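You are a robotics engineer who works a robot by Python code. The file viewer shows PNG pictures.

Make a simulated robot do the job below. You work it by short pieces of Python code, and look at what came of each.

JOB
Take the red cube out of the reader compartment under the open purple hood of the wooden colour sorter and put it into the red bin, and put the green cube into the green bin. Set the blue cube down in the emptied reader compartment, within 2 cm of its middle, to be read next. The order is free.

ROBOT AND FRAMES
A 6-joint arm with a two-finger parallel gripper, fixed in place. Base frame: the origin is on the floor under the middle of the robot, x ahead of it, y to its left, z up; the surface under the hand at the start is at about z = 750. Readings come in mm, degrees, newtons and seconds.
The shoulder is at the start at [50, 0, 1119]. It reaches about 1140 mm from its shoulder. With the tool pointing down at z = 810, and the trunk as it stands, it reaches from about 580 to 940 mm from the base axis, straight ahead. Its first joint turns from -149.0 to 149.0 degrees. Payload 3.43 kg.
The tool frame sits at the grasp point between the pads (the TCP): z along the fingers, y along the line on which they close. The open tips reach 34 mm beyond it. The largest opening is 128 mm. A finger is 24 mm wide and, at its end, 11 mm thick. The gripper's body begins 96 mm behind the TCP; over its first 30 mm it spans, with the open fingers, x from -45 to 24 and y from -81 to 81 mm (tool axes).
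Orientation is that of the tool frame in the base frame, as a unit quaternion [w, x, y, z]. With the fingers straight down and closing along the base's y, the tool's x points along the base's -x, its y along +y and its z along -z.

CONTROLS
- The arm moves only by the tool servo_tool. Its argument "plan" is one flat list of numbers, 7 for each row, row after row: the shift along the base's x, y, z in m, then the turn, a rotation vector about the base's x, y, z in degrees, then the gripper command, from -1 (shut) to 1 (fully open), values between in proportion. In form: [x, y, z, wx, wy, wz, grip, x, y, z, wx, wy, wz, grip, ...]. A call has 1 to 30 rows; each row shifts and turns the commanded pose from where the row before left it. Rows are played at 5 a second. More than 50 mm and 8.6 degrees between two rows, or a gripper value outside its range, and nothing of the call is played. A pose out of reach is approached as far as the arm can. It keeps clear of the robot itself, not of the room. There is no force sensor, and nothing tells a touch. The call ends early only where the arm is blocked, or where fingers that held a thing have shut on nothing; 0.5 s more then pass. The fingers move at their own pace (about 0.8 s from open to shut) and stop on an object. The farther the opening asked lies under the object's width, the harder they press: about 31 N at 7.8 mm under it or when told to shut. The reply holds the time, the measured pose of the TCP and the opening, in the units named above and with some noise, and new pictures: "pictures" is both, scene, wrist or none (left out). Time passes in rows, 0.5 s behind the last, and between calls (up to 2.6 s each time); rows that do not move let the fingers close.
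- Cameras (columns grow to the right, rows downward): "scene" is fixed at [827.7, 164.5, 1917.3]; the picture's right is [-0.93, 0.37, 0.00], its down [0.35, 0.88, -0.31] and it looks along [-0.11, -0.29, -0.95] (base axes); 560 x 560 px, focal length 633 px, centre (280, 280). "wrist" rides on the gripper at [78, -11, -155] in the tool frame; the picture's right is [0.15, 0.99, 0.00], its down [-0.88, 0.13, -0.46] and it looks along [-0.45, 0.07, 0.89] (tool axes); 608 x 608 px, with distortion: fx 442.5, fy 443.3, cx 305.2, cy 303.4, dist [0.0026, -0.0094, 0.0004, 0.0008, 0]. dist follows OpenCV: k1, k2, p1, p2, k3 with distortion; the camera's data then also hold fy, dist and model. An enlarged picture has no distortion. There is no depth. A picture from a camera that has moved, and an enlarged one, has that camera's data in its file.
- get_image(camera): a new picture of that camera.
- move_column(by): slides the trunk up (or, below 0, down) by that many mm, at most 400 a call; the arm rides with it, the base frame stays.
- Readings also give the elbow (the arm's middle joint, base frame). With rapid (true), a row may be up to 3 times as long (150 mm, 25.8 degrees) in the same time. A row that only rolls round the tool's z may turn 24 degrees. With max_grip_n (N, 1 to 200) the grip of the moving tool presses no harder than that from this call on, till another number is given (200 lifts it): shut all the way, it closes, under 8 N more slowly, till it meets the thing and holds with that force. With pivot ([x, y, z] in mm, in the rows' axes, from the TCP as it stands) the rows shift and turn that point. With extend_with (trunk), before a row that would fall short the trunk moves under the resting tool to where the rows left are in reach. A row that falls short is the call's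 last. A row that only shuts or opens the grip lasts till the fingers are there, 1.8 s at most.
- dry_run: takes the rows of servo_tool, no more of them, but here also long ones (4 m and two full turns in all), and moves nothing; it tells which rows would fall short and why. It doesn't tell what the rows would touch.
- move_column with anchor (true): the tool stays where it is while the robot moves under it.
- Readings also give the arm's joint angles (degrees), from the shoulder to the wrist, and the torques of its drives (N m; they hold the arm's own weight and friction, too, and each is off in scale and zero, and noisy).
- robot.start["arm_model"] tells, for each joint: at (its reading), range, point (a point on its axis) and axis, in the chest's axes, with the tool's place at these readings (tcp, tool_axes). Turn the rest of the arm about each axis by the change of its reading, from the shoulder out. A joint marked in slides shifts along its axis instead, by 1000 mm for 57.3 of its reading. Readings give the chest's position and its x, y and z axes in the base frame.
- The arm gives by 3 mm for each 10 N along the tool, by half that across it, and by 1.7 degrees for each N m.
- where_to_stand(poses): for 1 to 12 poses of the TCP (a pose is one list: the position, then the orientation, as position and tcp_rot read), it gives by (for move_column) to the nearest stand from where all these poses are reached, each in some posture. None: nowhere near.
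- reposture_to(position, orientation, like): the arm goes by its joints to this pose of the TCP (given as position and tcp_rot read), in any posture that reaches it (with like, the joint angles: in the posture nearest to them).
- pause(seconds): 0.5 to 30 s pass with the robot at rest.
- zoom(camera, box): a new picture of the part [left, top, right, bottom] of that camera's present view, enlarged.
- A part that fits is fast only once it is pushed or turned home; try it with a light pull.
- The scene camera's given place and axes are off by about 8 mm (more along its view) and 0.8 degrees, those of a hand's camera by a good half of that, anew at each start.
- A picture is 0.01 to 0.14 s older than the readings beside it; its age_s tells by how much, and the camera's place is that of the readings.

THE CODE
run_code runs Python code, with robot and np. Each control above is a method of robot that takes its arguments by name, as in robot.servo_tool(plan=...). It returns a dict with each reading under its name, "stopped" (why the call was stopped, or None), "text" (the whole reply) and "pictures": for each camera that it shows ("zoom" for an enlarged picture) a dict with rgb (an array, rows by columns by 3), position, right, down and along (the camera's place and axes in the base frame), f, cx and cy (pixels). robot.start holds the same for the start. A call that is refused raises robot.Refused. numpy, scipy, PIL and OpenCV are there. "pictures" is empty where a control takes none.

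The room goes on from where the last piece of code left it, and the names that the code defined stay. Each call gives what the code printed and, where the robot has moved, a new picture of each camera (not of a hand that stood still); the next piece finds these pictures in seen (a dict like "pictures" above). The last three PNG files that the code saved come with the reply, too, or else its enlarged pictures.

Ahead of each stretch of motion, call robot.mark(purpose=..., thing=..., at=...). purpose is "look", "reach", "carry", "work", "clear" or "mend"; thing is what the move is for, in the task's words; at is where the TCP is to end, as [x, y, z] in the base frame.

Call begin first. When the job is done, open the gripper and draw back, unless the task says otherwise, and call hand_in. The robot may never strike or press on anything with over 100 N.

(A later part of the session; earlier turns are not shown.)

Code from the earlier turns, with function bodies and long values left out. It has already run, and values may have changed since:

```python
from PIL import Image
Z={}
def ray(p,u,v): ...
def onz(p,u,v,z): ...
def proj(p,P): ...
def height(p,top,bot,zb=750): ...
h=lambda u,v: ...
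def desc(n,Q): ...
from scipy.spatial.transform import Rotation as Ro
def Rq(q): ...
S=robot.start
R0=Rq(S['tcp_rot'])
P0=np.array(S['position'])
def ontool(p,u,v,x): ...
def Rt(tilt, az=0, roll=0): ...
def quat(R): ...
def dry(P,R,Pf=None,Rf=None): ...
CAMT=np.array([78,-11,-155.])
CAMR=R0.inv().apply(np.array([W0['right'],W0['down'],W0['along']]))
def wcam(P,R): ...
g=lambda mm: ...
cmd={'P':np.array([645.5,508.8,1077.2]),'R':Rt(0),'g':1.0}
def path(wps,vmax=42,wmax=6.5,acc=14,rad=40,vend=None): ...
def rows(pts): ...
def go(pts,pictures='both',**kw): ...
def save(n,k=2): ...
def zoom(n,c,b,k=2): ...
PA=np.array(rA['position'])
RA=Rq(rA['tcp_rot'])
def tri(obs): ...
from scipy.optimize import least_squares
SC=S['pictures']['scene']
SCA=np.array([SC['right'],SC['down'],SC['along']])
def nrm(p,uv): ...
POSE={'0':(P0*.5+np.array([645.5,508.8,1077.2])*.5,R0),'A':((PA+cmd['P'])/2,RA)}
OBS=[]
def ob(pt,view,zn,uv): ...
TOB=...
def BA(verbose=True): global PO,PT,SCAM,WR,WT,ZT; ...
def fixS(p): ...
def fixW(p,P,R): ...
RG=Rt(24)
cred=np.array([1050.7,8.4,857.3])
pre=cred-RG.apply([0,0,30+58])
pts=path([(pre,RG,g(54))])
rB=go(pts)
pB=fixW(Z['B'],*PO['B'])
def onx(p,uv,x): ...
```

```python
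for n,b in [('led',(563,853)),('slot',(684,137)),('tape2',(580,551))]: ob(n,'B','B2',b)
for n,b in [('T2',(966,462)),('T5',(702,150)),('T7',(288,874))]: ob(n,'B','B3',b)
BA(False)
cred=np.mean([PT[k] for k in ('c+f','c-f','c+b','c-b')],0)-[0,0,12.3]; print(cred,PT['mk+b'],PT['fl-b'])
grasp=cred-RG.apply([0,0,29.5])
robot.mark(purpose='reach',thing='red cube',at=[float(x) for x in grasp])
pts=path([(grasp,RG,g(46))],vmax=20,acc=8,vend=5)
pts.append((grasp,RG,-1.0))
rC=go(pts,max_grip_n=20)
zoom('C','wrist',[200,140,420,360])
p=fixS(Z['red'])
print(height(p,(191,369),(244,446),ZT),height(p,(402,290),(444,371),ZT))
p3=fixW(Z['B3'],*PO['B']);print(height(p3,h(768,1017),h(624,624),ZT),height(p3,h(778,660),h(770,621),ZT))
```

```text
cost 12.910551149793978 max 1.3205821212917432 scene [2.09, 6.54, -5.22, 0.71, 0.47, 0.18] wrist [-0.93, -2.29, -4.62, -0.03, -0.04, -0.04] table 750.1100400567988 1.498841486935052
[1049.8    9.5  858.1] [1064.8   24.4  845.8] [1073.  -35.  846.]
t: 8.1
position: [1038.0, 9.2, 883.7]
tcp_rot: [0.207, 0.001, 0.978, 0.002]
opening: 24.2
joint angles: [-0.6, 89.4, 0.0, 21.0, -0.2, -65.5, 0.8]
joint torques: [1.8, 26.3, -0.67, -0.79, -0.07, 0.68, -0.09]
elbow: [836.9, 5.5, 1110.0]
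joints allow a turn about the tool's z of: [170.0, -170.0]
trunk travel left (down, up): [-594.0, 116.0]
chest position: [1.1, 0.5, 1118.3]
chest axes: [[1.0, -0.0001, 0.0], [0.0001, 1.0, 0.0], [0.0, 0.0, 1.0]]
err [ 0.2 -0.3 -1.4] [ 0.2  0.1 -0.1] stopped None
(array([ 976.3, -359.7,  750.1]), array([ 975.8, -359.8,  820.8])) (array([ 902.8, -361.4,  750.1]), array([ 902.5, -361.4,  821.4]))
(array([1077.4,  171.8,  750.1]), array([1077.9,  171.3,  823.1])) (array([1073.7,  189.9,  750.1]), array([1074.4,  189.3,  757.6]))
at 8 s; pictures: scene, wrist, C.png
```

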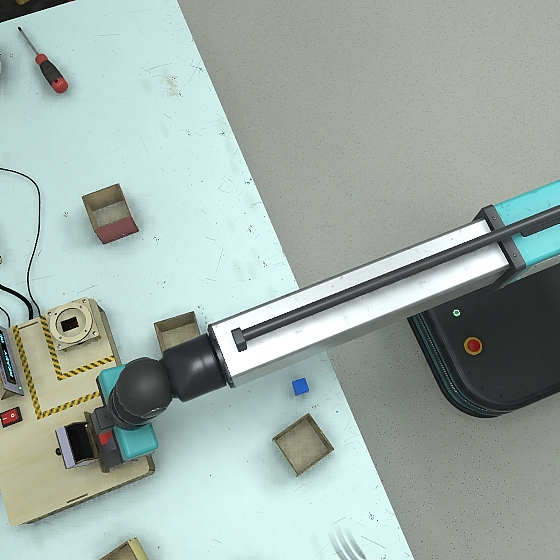

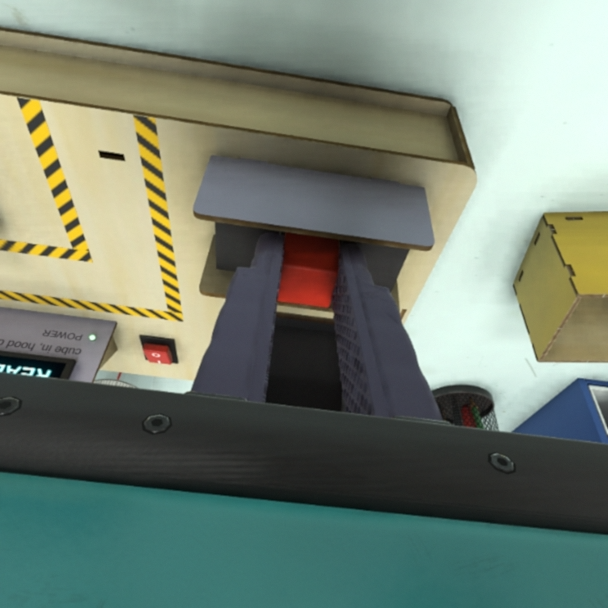

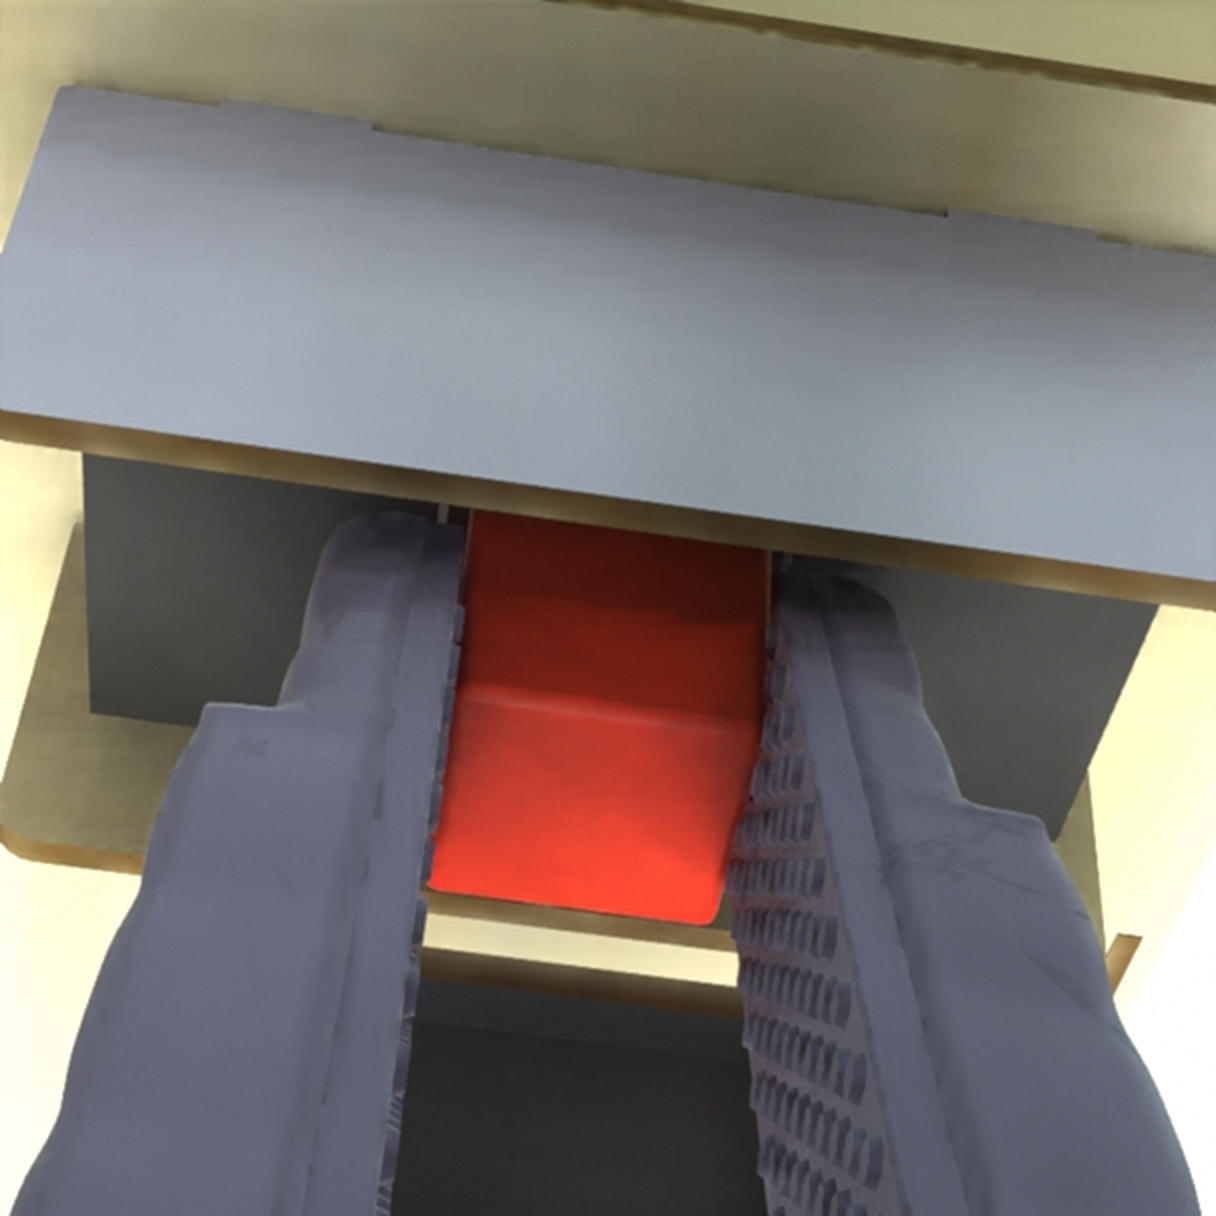

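```python
ZR=822
RB=np.array([onz(fixS(Z['red']),*q,ZR) for q in [(120,177),(331,101),(402,290),(191,369)]]);desc('redbin',RB)
GB=np.array([onz(fixS(Z['gbin']),*h(*q),ZR) for q in [(195,487),(602,196),(891,608),(483,910)]]);desc('gbin',GB)
BB=np.array([onz(fixS(Z['sorter']),*h(*q),ZR) for q in [(638,180),(804,129),(853,293),(686,345)]]);desc('bbin',BB)
G=np.array([onz(fixS(Z['cubes']),*h(*q),775) for q in [(199,190),(341,127),(404,266),(262,328)]]);desc('green',G)
B=np.array([onz(fixS(Z['cubes']),*h(*q),775) for q in [(672,903),(825,854),(876,1008),(723,1057)]]);desc('blue',B)
print('turret',tri([(fixS(Z['sorter']),h(246,274)),(fixW(Z['B2'],*PO['B']),h(116,535))]))
def toolpts(o):
    P=[]
    for z in np.arange(-96,34.1,1):
        t=11 if z>-5 else 18
        P+=[(x,s*(o/2+t),z) for x in (-12,12) for s in (-1,1)]
    return np.array(P)
CUBE=np.array([(a,b,c) for a in(-12.5,12.5) for b in(-12.5,12.5) for c in(-12.5,12.5)])
cubeT=RG.inv().apply(CUBE)+[0,0,29]
def wristd(P,R):
    return np.linalg.norm(P-R.apply([0,0,246])-[50.5,0,1118.5])
def clear(P,R,c,yaw,o,cubeT):
    Q=P+R.apply(np.r_[toolpts(o),cubeT]);Q=Ro.from_euler('z',-yaw,degrees=True).apply(Q-[c[0],c[1],0])
    d=34-abs(Q[:,:2]).max(1);up=np.maximum(Q[:,2]-ZR,0)
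    return np.where(up>0,np.hypot(np.maximum(d,0),up),d).min()
from scipy.optimize import minimize
cb=RB.mean(0)
for hh in (3,8,13):
  for az in (0,-12,-25,-35,-45):
    best=None
    for t in (18,20,22,24):
        R=Rt(t,az)
        z=757.6+hh-R.apply(cubeT)[:,2].min()
        f=lambda x:-clear(np.r_[x,z],R,cb,1.4,32,cubeT)+5*max(0,wristd(np.r_[x,z],R)-898)
        so=minimize(f,cb[:2]+[-5,2],method='Nelder-Mead',options=dict(initial_simplex=cb[:2]+np.array([[-5,2],[0,2],[-5,-3]]),xatol=.1,fatol=.02))
        if best is None or so.fun<best[0]: best=(so.fun,t,np.r_[so.x,z],wristd(np.r_[so.x,z],R))
    print(hh,az,best)
```

```text
redbin [ 940.  -397.7  822. ] [74.1 74.9 73.2 75.3] [-178.8   91.2    1.5  -88.1]
gbin [759.3 135.4 822. ] [74.9 73.6 74.7 73.9] [-166.6  103.5   13.6  -76.3]
bbin [ 892.9 -112.6  822. ] [73.2 74.9 72.3 74.7] [176.5  86.8  -3.6 -92.5]
green [749.4 -93.1 775. ] [24.4 24.5 24.2 24.3] [-176.7   92.6    2.8  -86.9]
blue [723.1  38.9 775. ] [24.6 24.5 24.4 24.5] [176.3  86.2  -3.8 -93.4]
turret (array([1085.3, -163. ,  854.4]), array([0.1, 0.1]))
3 0 (np.float64(0.344248397537811), 18, array([ 926. , -398.1,  801.9]), np.float64(896.9044526336927))
3 -12 (np.float64(2.4355445477572175), 18, array([ 932. , -399. ,  801.9]), np.float64(897.2605132402059))
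3 -25 (np.float64(3.0648325387507924), 20, array([ 940.4, -400. ,  801.2]), np.float64(895.7390067722143))
3 -35 (np.float64(3.3296885632744093), 20, array([ 940.3, -399.7,  801.2]), np.float64(897.1055799448442))
3 -45 (np.float64(3.773229637314458), 22, array([ 941.8, -399.1,  800.4]), np.float64(895.631669545758))
8 0 (np.float64(0.32169975753821234), 18, array([ 925.6, -398.1,  806.9]), np.float64(896.1452672741226))
8 -12 (np.float64(2.221736933566426), 18, array([ 929.5, -398.8,  806.9]), np.float64(894.54774130014))
8 -25 (np.float64(2.496098333178388), 18, array([ 934.5, -399.5,  806.9]), np.float64(897.4463600284129))
8 -35 (np.float64(2.8222748403450097), 20, array([ 939.4, -399.2,  806.2]), np.float64(895.5762904235206))
8 -45 (np.float64(2.9978854984202457), 22, array([ 941. , -398.4,  805.4]), np.float64(894.1504778811067))
13 0 (np.float64(0.30267996228463545), 18, array([ 924.1, -398.1,  811.9]), np.float64(894.407096563958))
13 -12 (np.float64(2.0415087635993885), 18, array([ 932. , -398.6,  811.9]), np.float64(896.2268850989371))
13 -25 (np.float64(2.147405356617597), 18, array([ 934.3, -399.1,  811.9]), np.float64(896.6749275944314))
13 -35 (np.float64(2.2134727653276016), 20, array([ 938.7, -398.6,  811.2]), np.float64(894.3092060122891))
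13 -45 (np.float64(2.350073967491241), 22, array([ 940.4, -397.6,  810.4]), np.float64(892.7824776106833))
at 8 s; pictures: none, as the robot has not moved
```

```python
RR=Rt(24,1.4)
robot.mark(purpose='carry',thing='red cube',at=[938.0,-397.7,800.0])
pts=path([((1031,9.5,950),RG,-1),((940,-385,925),RR,-1),((933,-397.8,875),RR,-1)],rad=[30,40],acc=10)
print(len(pts),[p[0] for p in pts[:5]],robot.dry_run(plan=rows(pts))['text'])
rD=go(pts)
POSE['D']=((np.array(rD['position'])+cmd['P'])/2,Rq(rD['tcp_rot']))
zoom('D','wrist',[180,70,450,340])
zoom('Ds','scene',[50,140,160,250])
```

```text
16 [array([1036.8,    9.5,  894.8]), array([1034.8,    9.5,  914.2]), array([1031.2,    5.1,  938.5]), array([1023.8,  -21.9,  948. ]), array([1014.6,  -61.7,  945.5])] every row is in reach
t: 11.7
position: [932.7, -398.0, 875.9]
tcp_rot: [0.207, -0.013, 0.978, 0.002]
opening: 24.2
joint angles: [27.1, 88.8, 0.0, 20.6, 12.0, -67.9, -31.1]
joint torques: [2.08, 25.84, -0.45, -0.48, 0.29, 0.59, -0.02]
elbow: [746.3, -355.2, 1103.9]
joints allow a turn about the tool's z of: [200.0, -140.0]
trunk travel left (down, up): [-594.0, 116.0]
chest position: [1.1, 0.4, 1118.4]
chest axes: [[1.0, -0.0001, 0.0], [0.0001, 1.0, 0.0001], [0.0, -0.0001, 1.0]]
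err [-0.3 -0.2  0.9] [-0.1  0.1  0.1] stopped None
at 12 s; pictures: scene, wrist, D.png, Ds.png
```

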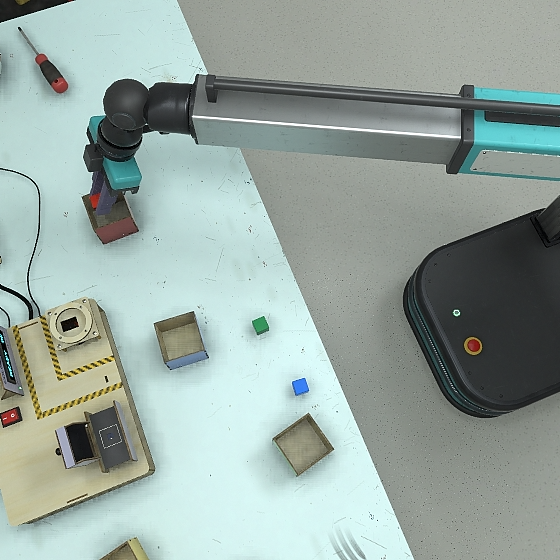

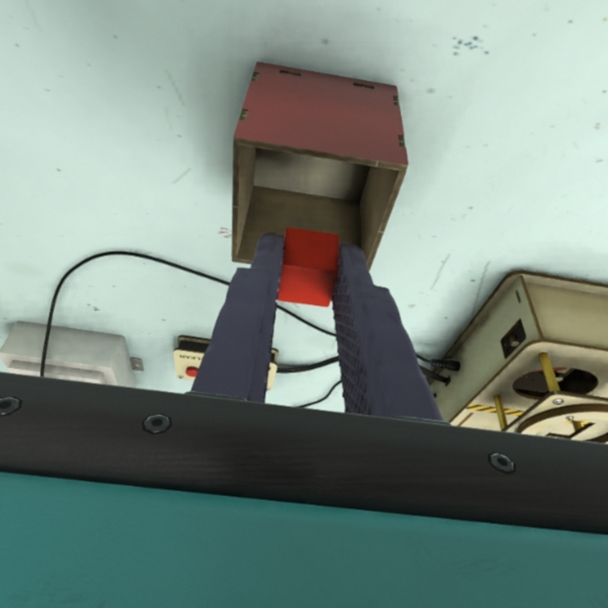

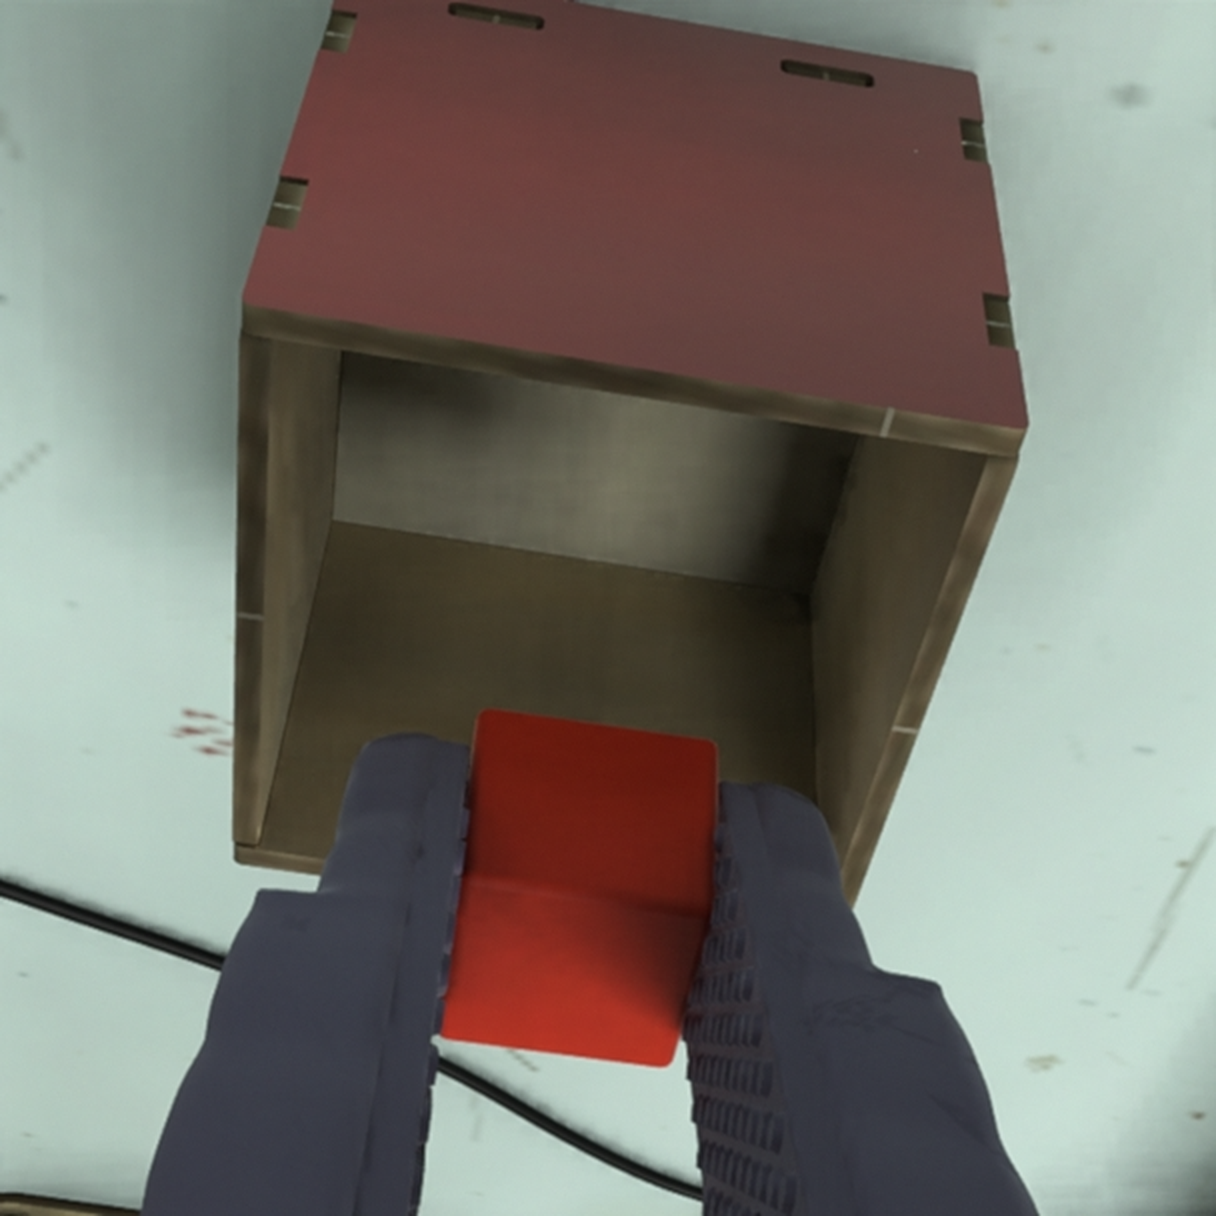

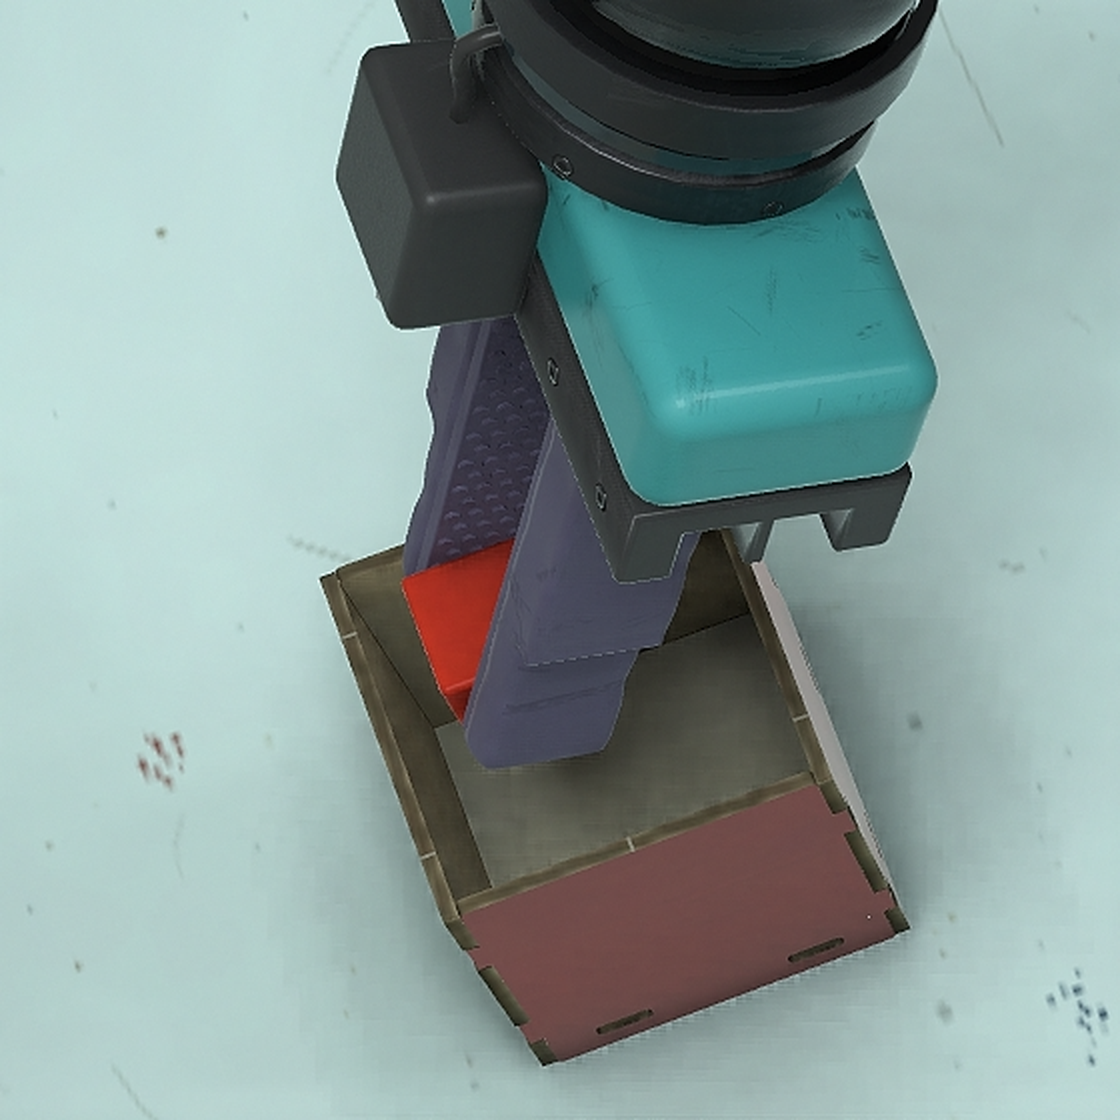

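```python
for n,a,b in [('r-f',(331,101),(243,301)),('r+f',(402,290),(1028,428)),('r-b',(120,177),(234,861)),('Tr+f',(444,371),(976,72)),('rfl',(183,261),(332,520)),('T9',(463,416),(1128,94))]:
    ob(n,'S','red',(a[0]*2,a[1]*2));ob(n,'D','D',b)
for n,a,b in [('rt1',(800,718),(888,421)),('rt2',(631,844),(906,730))]:
    ob(n,'S','Ds',a);ob(n,'D','D',b)
BA(False)
for n in ('r-f','r+f','r-b','Tr+f','rfl','rt1','rt2'): print(n,PT[n])
pD=fixW(Z['D'],*PO['D']);zr=PT['rt2'][2];print(PO['D'][0])
I=[onz(pD,*h(*q),zr) for q in [(270,338),(263,617),(258,845),(986,455),(893,729)]]
Ry=Ro.from_euler('z',-1.4,degrees=True)
for q in I: print(q,Ry.apply(q-PO['D'][0]))
def intool(p,uv,ax,val):
    o=WT; d=np.r_[nrm(p,uv),1]@WR; return o+d*(val-o[ax])/d[ax]
print('steps',intool(Z['D'],h(258,891),2,-6),intool(Z['D'],h(940,984),2,-6))
print('sides',intool(Z['D'],h(146,1200),0,10),intool(Z['D'],h(1035,1210),0,10))
print('cube',[intool(Z['D'],h(*q),1,s*12.5) for q,s in [((718,742),1),((668,1066),1)]])
c=fixW(Z['D'],np.zeros(3),Ro.identity());print([2*proj(c,q) for q in cubeT])
```

```text
cost 15.204302574543936 max 1.5723972416192342 scene [2.21, 9.43, -3.12, 0.57, 0.49, 0.0] wrist [-0.91, -1.57, -4.93, 0.15, -0.01, 0.06] table 749.3999151378318 0.9955441494561268
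r-f [ 902.1 -437.5  822.7]
r+f [ 900.9 -362.7  821.9]
r-b [ 976.3 -435.9  823.2]
Tr+f [ 901.  -363.   749.4]
rfl [ 973.6 -433.   757.9]
rt1 [ 902.4 -376.3  823.1]
rt2 [ 938.7 -363.5  823.5]
[ 933.1 -397.7  875.3]
[ 905.  -434.8  823.5] [-29.  -36.4 -51.8]
[ 938.  -434.   823.5] [  4.  -36.4 -51.8]
[ 972.6 -433.1  823.5] [ 38.6 -36.4 -51.8]
[ 903.7 -366.1  823.5] [-28.6  32.3 -51.8]
[ 938.9 -364.9  823.5] [  6.6  32.6 -51.8]
steps [ 10.  -28.7  -6. ] [10.  29.6 -6. ]
sides [ 10.  -28.7 -55.3] [ 10.   30.1 -42.4]
cube [array([14.5, 12.5, 37.9]), array([-18.4,  12.5,  27.9])]
[array([479.8, 696.2]), array([456.2, 874.2]), array([723.5, 731.4]), array([720.5, 910.8]), array([457.1, 866.9]), array([ 433.9, 1041.2]), array([679.6, 897.8]), array([ 673.6, 1073.1])]
at 12 s; pictures: none, as the robot has not moved
```

```python
put=np.array([938.0,-400.0,798.3])
robot.mark(purpose='carry',thing='red cube',at=put.tolist())
rE=go(path([((935,-400.1,850),RR,-1),(put,RR,-1)],vmax=22,acc=8,vend=5,rad=15))
Image.fromarray(rE['pictures']['wrist']['rgb']).save('E0.png')
if rE['stopped'] is None and np.linalg.norm(np.array(rE['position'])-put)<3:
    robot.mark(purpose='clear',thing='red cube',at=[925.0,-400.0,895.0])
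    rE2=go([(put,RR,g(31.5))])
zoom('E','wrist',[150,110,470,430])
zoom('Es','scene',[50,140,160,250])
```

```text
t: 13.5
position: [937.3, -400.7, 797.5]
tcp_rot: [0.207, -0.012, 0.978, 0.001]
opening: 24.2
joint angles: [27.1, 83.8, 0.0, 21.2, 12.5, -63.1, -32.2]
joint torques: [2.22, 26.03, -0.91, -4.0, 0.2, 0.66, 0.0]
elbow: [749.5, -356.1, 1034.7]
joints allow a turn about the tool's z of: [200.0, -140.0]
trunk travel left (down, up): [-594.0, 116.0]
chest position: [1.0, 0.5, 1118.3]
chest axes: [[1.0, -0.0001, 0.0001], [0.0001, 1.0, 0.0], [-0.0001, 0.0, 1.0]]
err [-0.7 -0.7 -0.8] [-0.2  0.1 -0. ] stopped None
t: 14.3
position: [937.2, -400.8, 797.2]
tcp_rot: [0.207, -0.012, 0.978, 0.001]
opening: 31.4
joint angles: [27.1, 83.8, 0.0, 21.2, 12.5, -63.1, -32.2]
joint torques: [2.56, 26.72, -0.4, -3.48, 0.2, 0.59, -0.03]
elbow: [749.5, -356.1, 1034.7]
joints allow a turn about the tool's z of: [200.0, -140.0]
trunk travel left (down, up): [-594.0, 116.0]
chest position: [1.1, 0.5, 1118.3]
chest axes: [[1.0, -0.0001, 0.0], [0.0001, 1.0, 0.0], [0.0, 0.0, 1.0]]
err [-0.8 -0.8 -1.1] [-0.2  0.1 -0. ] stopped None
at 14 s; pictures: scene, wrist, E0.png, E.png, Es.png
```

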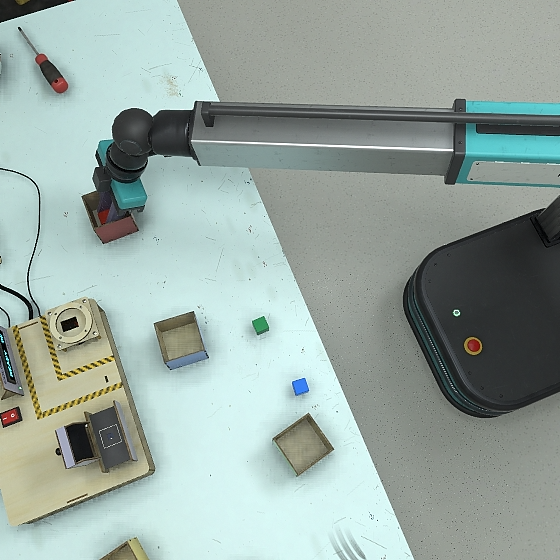

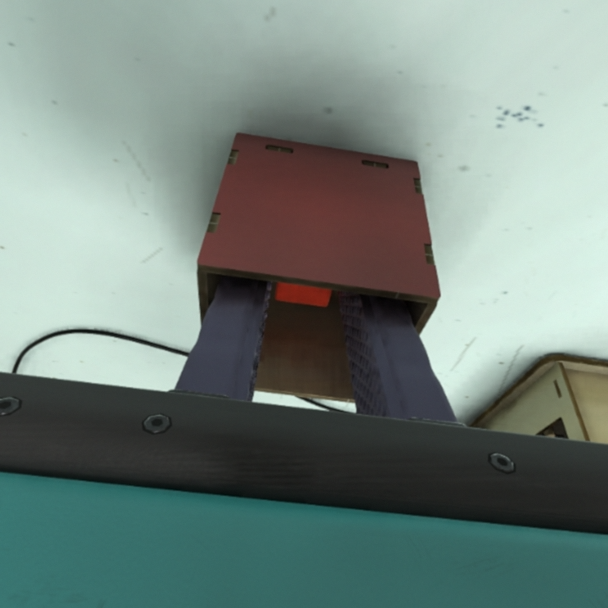

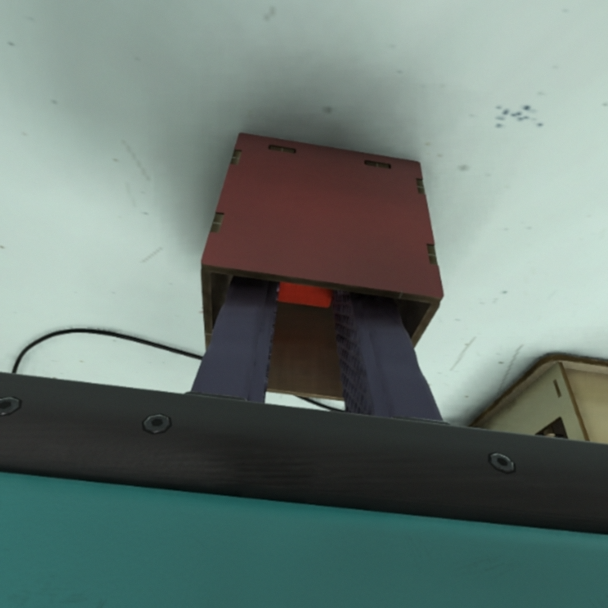

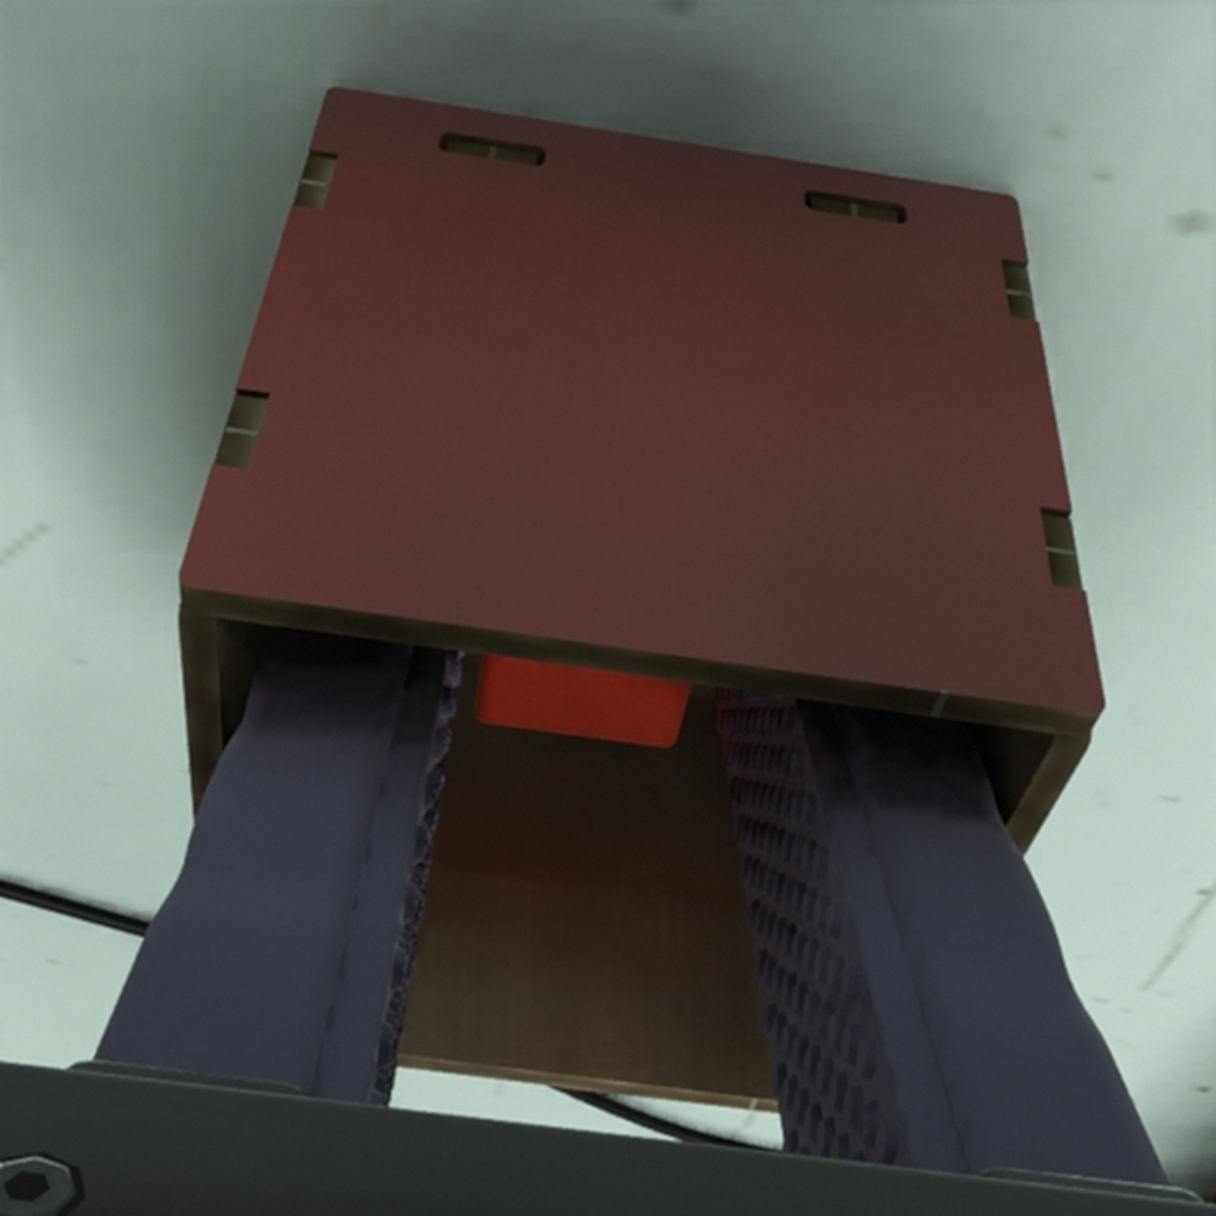

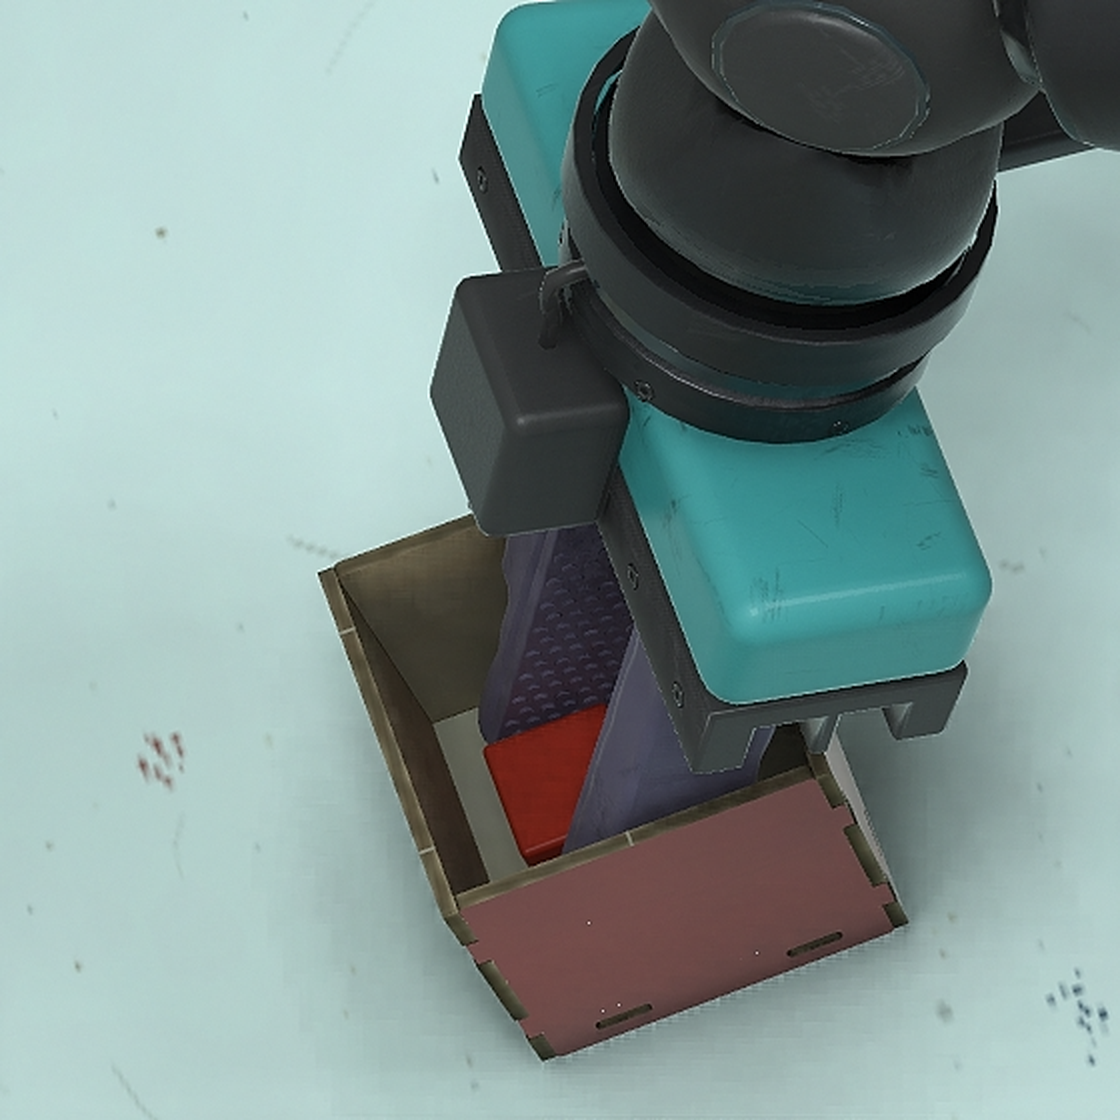

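```python
PE=np.array(rE2['position']);RE=Rq(rE2['tcp_rot'])
pE=fixW(Z['E'],PE,RE)
for q in [(218,618),(222,745),(1055,733),(1005,818)]: print(Ry.apply(onz(pE,*h(*q),823)-PE))
for q in [(262,655),(245,715),(222,752),(975,750),(1003,820)]: print(intool(Z['E'],h(*q),0,10),intool(Z['E'],h(*q),0,8))
print('cube',[Ry.apply(onz(pE,*h(*q),783)-PE) for q in [(476,722),(675,748)]])
print('bin shift',onz(fixS(Z['Es']),*h(542,1060),750)-onz(fixS(Z['Ds']),*h(543,1065),750))
GB=np.array([onz(fixS(Z['gbin']),*h(*q),823) for q in [(195,487),(602,196),(891,608),(483,910)]]);desc('gbin',GB)
G=np.array([onz(fixS(Z['cubes']),*h(*q),774.5) for q in [(199,190),(341,127),(404,266),(262,328)]]);desc('green',G)
B=np.array([onz(fixS(Z['cubes']),*h(*q),774.5) for q in [(672,903),(825,854),(876,1008),(723,1057)]]);desc('blue',B)
```

```text
[-34.1 -34.1  25.8]
[-17.7 -34.3  25.8]
[-34.2  34.2  25.8]
[-22.2  34.   25.8]
[ 10.  -33.  -20.5] [  8.  -33.6 -16.4]
[ 10.  -32.3 -32.6] [  8.  -32.9 -28.8]
[ 10.  -32.9 -39.5] [  8.  -33.5 -35.9]
[ 10.   33.7 -20.3] [  8.   35.1 -16.2]
[ 10.   33.4 -33.5] [  8.   34.8 -29.7]
cube [array([ 23.7, -13.1, -14.2]), array([ 23.5,  11.4, -14.2])]
bin shift [-0.1 -1.1  0. ]
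gbin [758.9 135.9 823. ] [75.  73.7 74.8 74. ] [-166.8  103.3   13.4  -76.5]
green [748.1 -93.4 774.5] [24.5 24.6 24.3 24.3] [-176.9   92.5    2.6  -87.1]
blue [722.2  39.1 774.5] [24.6 24.6 24.5 24.5] [176.1  86.   -4.  -93.6]
at 14 s; pictures: none, as the robot has not moved
```

```python
out=np.array([925,-400.3,880.])
robot.mark(purpose='clear',thing='red cube',at=out.tolist())
cmd['g']=g(28.3)
rF=go([(put,RR,g(28.3))]+path([(out,RR,g(28.3))],vmax=30,acc=9,vend=18))
zoom('Fs','scene',[50,140,160,250],1)
```

```text
t: 16.0
position: [923.6, -400.7, 881.3]
tcp_rot: [0.207, -0.012, 0.978, 0.001]
opening: 27.8
joint angles: [27.5, 89.2, 0.0, 20.3, 12.1, -68.4, -31.4]
joint torques: [2.14, 26.24, -0.88, -0.97, 0.14, 0.54, 0.05]
elbow: [736.6, -355.4, 1102.8]
joints allow a turn about the tool's z of: [200.0, -140.0]
trunk travel left (down, up): [-594.0, 116.0]
chest position: [1.1, 0.5, 1118.3]
chest axes: [[1.0, -0.0001, 0.0], [0.0001, 1.0, 0.0], [0.0, 0.0, 1.0]]
err [-1.4 -0.4  1.3] [-0.2  0.1 -0. ] stopped None
at 16 s; pictures: scene, wrist, Fs.png
```

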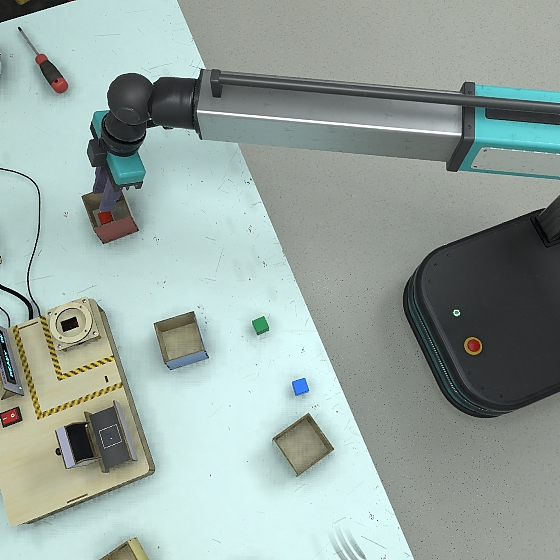

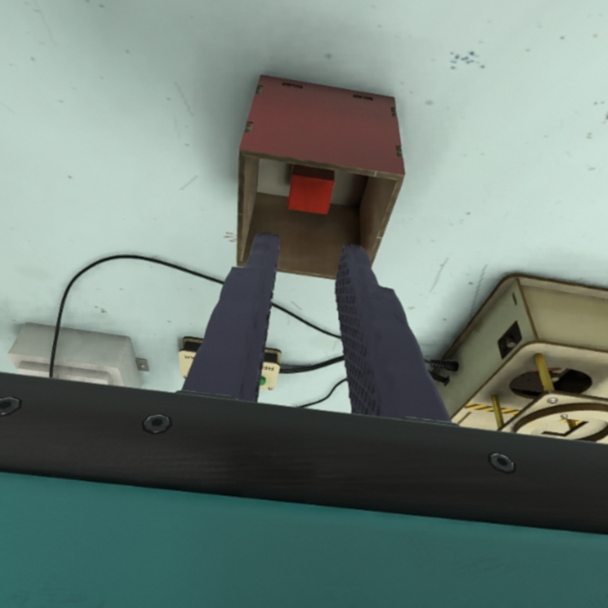

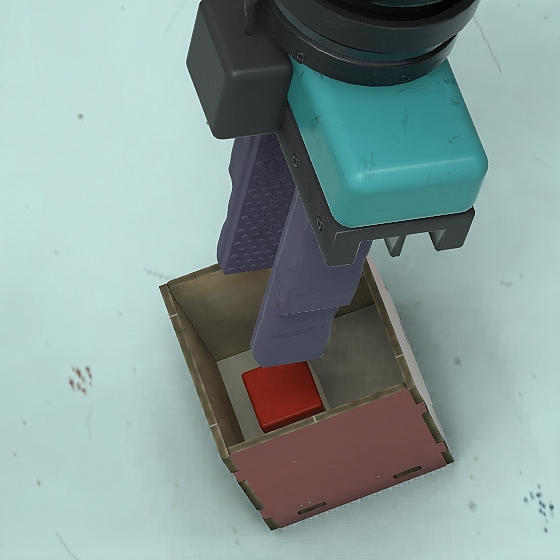

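```python
RGr=Rt(0,2.8); gg=np.array([748.3,-93.4,788.5])
robot.mark(purpose='reach',thing='green cube',at=gg.tolist())
pts=path([((748.3,-93.4,875),RGr,g(54)),(gg,RGr,g(50))],rad=42,vend=7)
print(len(pts),[p[0] for p in pts[-7:]],robot.dry_run(plan=rows(pts))['text'])
rG=go(pts)
POSE['G']=(np.array(rG['position']),Rq(rG['tcp_rot']))
zoom('G','wrist',[200,150,420,370])
c=fixW(Z['G'],*POSE['G']);print([2*proj(c,q) for q in G])
```

```text
14 [array([ 778.4, -145.7,  875.9]), array([ 759.1, -112.2,  872. ]), array([750.2, -96.7, 854.6]), array([748.3, -93.4, 830.5]), array([748.3, -93.4, 809.5]), array([748.3, -93.4, 795.5]), array([748.3, -93.4, 788.5])] every row is in reach
t: 19.2
position: [747.9, -94.0, 788.3]
tcp_rot: [0.0, -0.025, 1.0, -0.002]
opening: 49.3
joint angles: [7.6, 83.2, 0.0, 10.8, -0.2, -83.2, -10.5]
joint torques: [2.61, 21.58, -0.46, -3.98, -0.1, 0.27, 0.0]
elbow: [650.0, -79.9, 1047.1]
joints allow a turn about the tool's z of: [180.0, -160.0]
trunk travel left (down, up): [-594.0, 116.0]
chest position: [1.0, 0.5, 1118.3]
chest axes: [[1.0, 0.0, 0.0001], [0.0, 1.0, 0.0], [-0.0001, 0.0, 1.0]]
err [-0.4 -0.6 -0.2] [-0.2 -0.   0.1] stopped None
[array([432.8, 842.7]), array([470.1, 556.2]), array([790.6, 603.9]), array([733.3, 882.8])]
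at 19 s; pictures: scene, wrist, G.png
```

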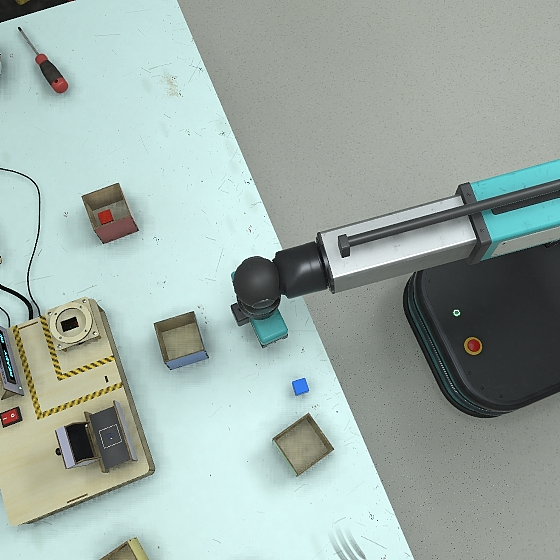

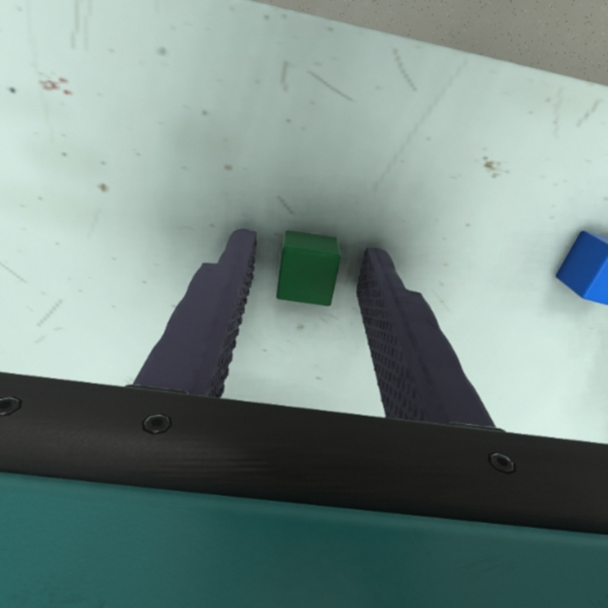

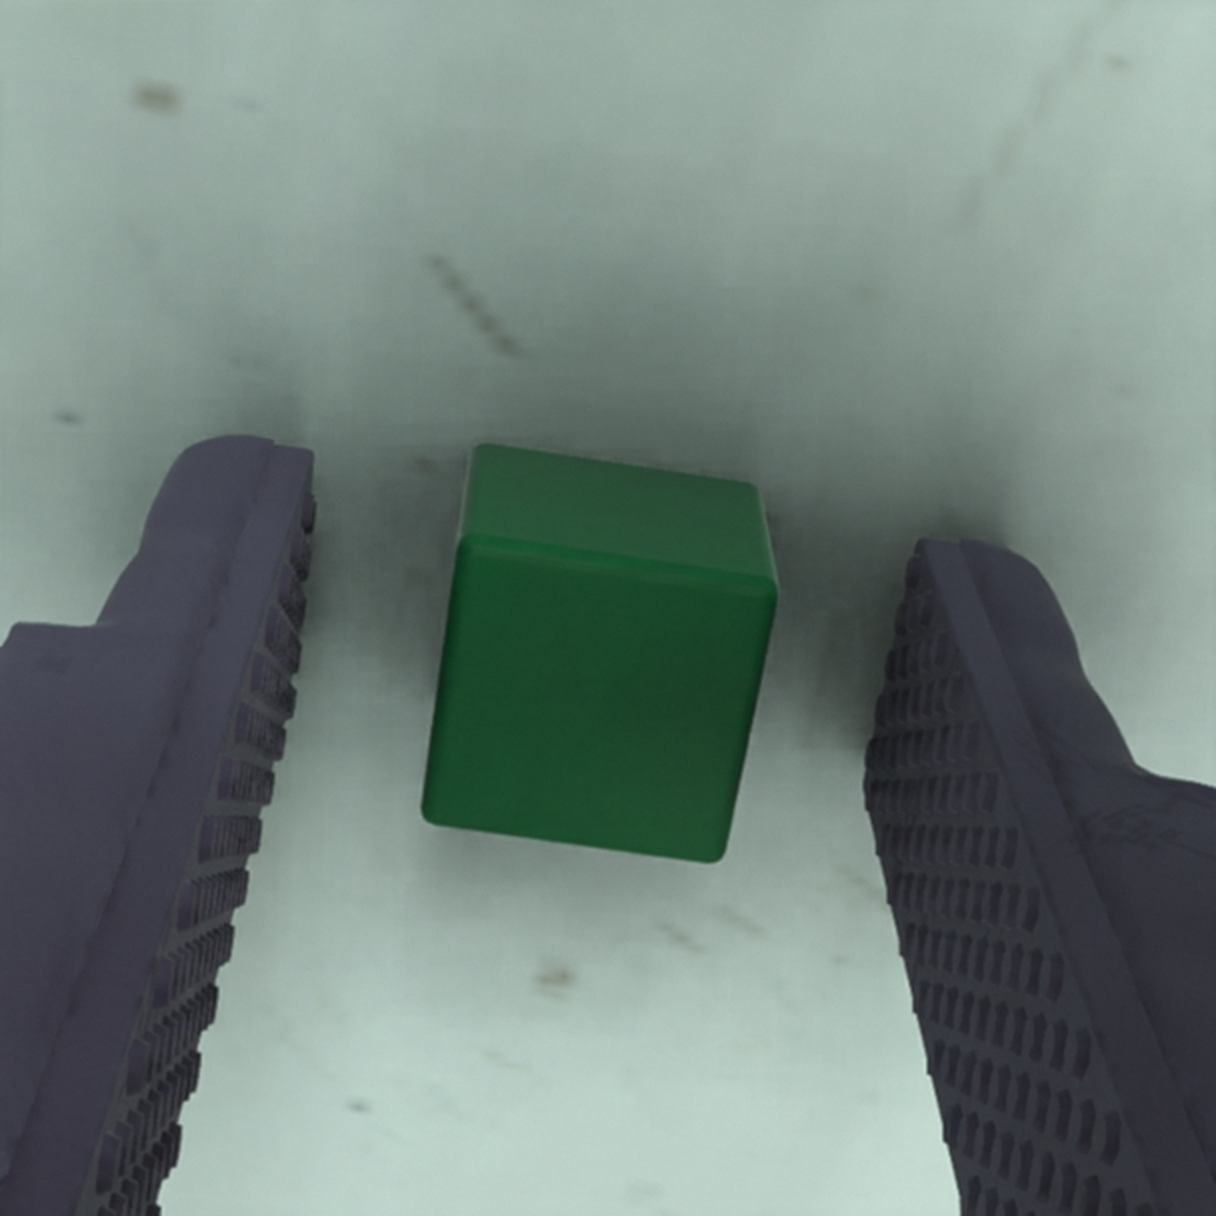

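```python
for n,a,b in [('g1',(199,190),(420,822)),('g2',(341,127),(457,537)),('g3',(404,266),(779,585)),('g4',(262,328),(722,864)),('T10',(87,373),(555,977)),('T11',(593,22),(155,97))][:5]:
    ob(n,'S','cubes',a);ob(n,'G','G',b)
Z['Gf']=rG['pictures']['wrist']
ob('T12','S','cubes',(799,526));ob('T12','G','Gf',(2*489.5,2*165.5))
BA(False)
GB=np.array([onz(fixS(Z['gbin']),*h(*q),823) for q in [(195,487),(602,196),(891,608),(483,910)]]);desc('gbin',GB)
print([PT[k] for k in('g1','g2','g3','g4')])
r=go([(gg,RGr,-1.0)],pictures='none')
assert 22<r['opening']<27
cg=GB.mean(0);RGb=Rt(0,13.3)
robot.mark(purpose='carry',thing='green cube',at=[float(cg[0]),float(cg[1]),799.0])
pts=path([((749,-85,885),RGr,-1),((cg[0],cg[1]-25,890),RGb,-1),((cg[0],cg[1],876),RGb,-1)],rad=[55,20],acc=12,vend=10)
print([p[0] for p in pts])
rH=go(pts)
POSE['H']=(np.array(rH['position']),Rq(rH['tcp_rot']))
zoom('H','wrist',[170,100,450,380])
```

```text
cost 16.328093999437336 max 1.6331140833237106 scene [3.62, 9.8, -2.89, 0.54, 0.58, 0.03] wrist [-1.09, -1.53, -5.13, 0.17, 0.05, 0.02] table 749.3411813978668 0.9111628933949929
gbin [758.5 135.6 823. ] [75.1 73.7 74.9 74. ] [-166.7  103.4   13.4  -76.5]
[array([ 760.5, -105.8,  772.8]), array([ 736. , -107.1,  773. ]), array([734.9, -82.4, 773.1]), array([759.2, -81.3, 773.1])]
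t: 20.8
position: [747.7, -94.0, 788.1]
tcp_rot: [0.0, -0.025, 1.0, -0.002]
opening: 24.0
joint angles: [7.6, 83.2, 0.0, 10.8, -0.2, -83.1, -10.5]
joint torques: [1.92, 20.48, -0.81, -3.33, -0.09, 0.28, 0.0]
elbow: [650.0, -79.9, 1047.1]
joints allow a turn about the tool's z of: [180.0, -160.0]
trunk travel left (down, up): [-594.0, 116.0]
chest position: [1.0, 0.5, 1118.3]
chest axes: [[1.0, 0.0, 0.0001], [0.0, 1.0, 0.0], [-0.0001, 0.0, 1.0]]
err [-0.6 -0.6 -0.4] [-0.2 -0.   0.1] stopped None
[array([748.4, -92.4, 799.8]), array([748.5, -90.4, 822.4]), array([748.9, -84.7, 853.3]), array([749.9, -66. , 876.7]), array([751.5, -34.4, 886.2]), array([753.4,   5.2, 887.3]), array([755.3,  44.9, 888.3]), array([757.2,  82.6, 889.3]), array([758.3, 110.3, 887.4]), array([758.5, 127.4, 880.6]), array([758.5, 135.6, 876. ])]
t: 23.4
position: [758.8, 134.5, 877.1]
tcp_rot: [-0.003, -0.114, 0.993, 0.0]
opening: 24.0
joint angles: [-10.8, 90.3, 0.0, 11.6, 0.0, -90.6, -2.4]
joint torques: [2.21, 21.02, -0.8, -0.6, 0.1, 0.35, 0.01]
elbow: [660.8, 113.8, 1122.0]
joints allow a turn about the tool's z of: [170.0, -170.0]
trunk travel left (down, up): [-594.0, 116.0]
chest position: [1.1, 0.6, 1118.3]
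chest axes: [[1.0, 0.0, 0.0], [0.0, 1.0, -0.0001], [0.0, 0.0001, 1.0]]
err [ 0.3 -1.1  1.1] [-0.   0.3 -0.2] stopped None
at 23 s; pictures: scene, wrist, H.png
```

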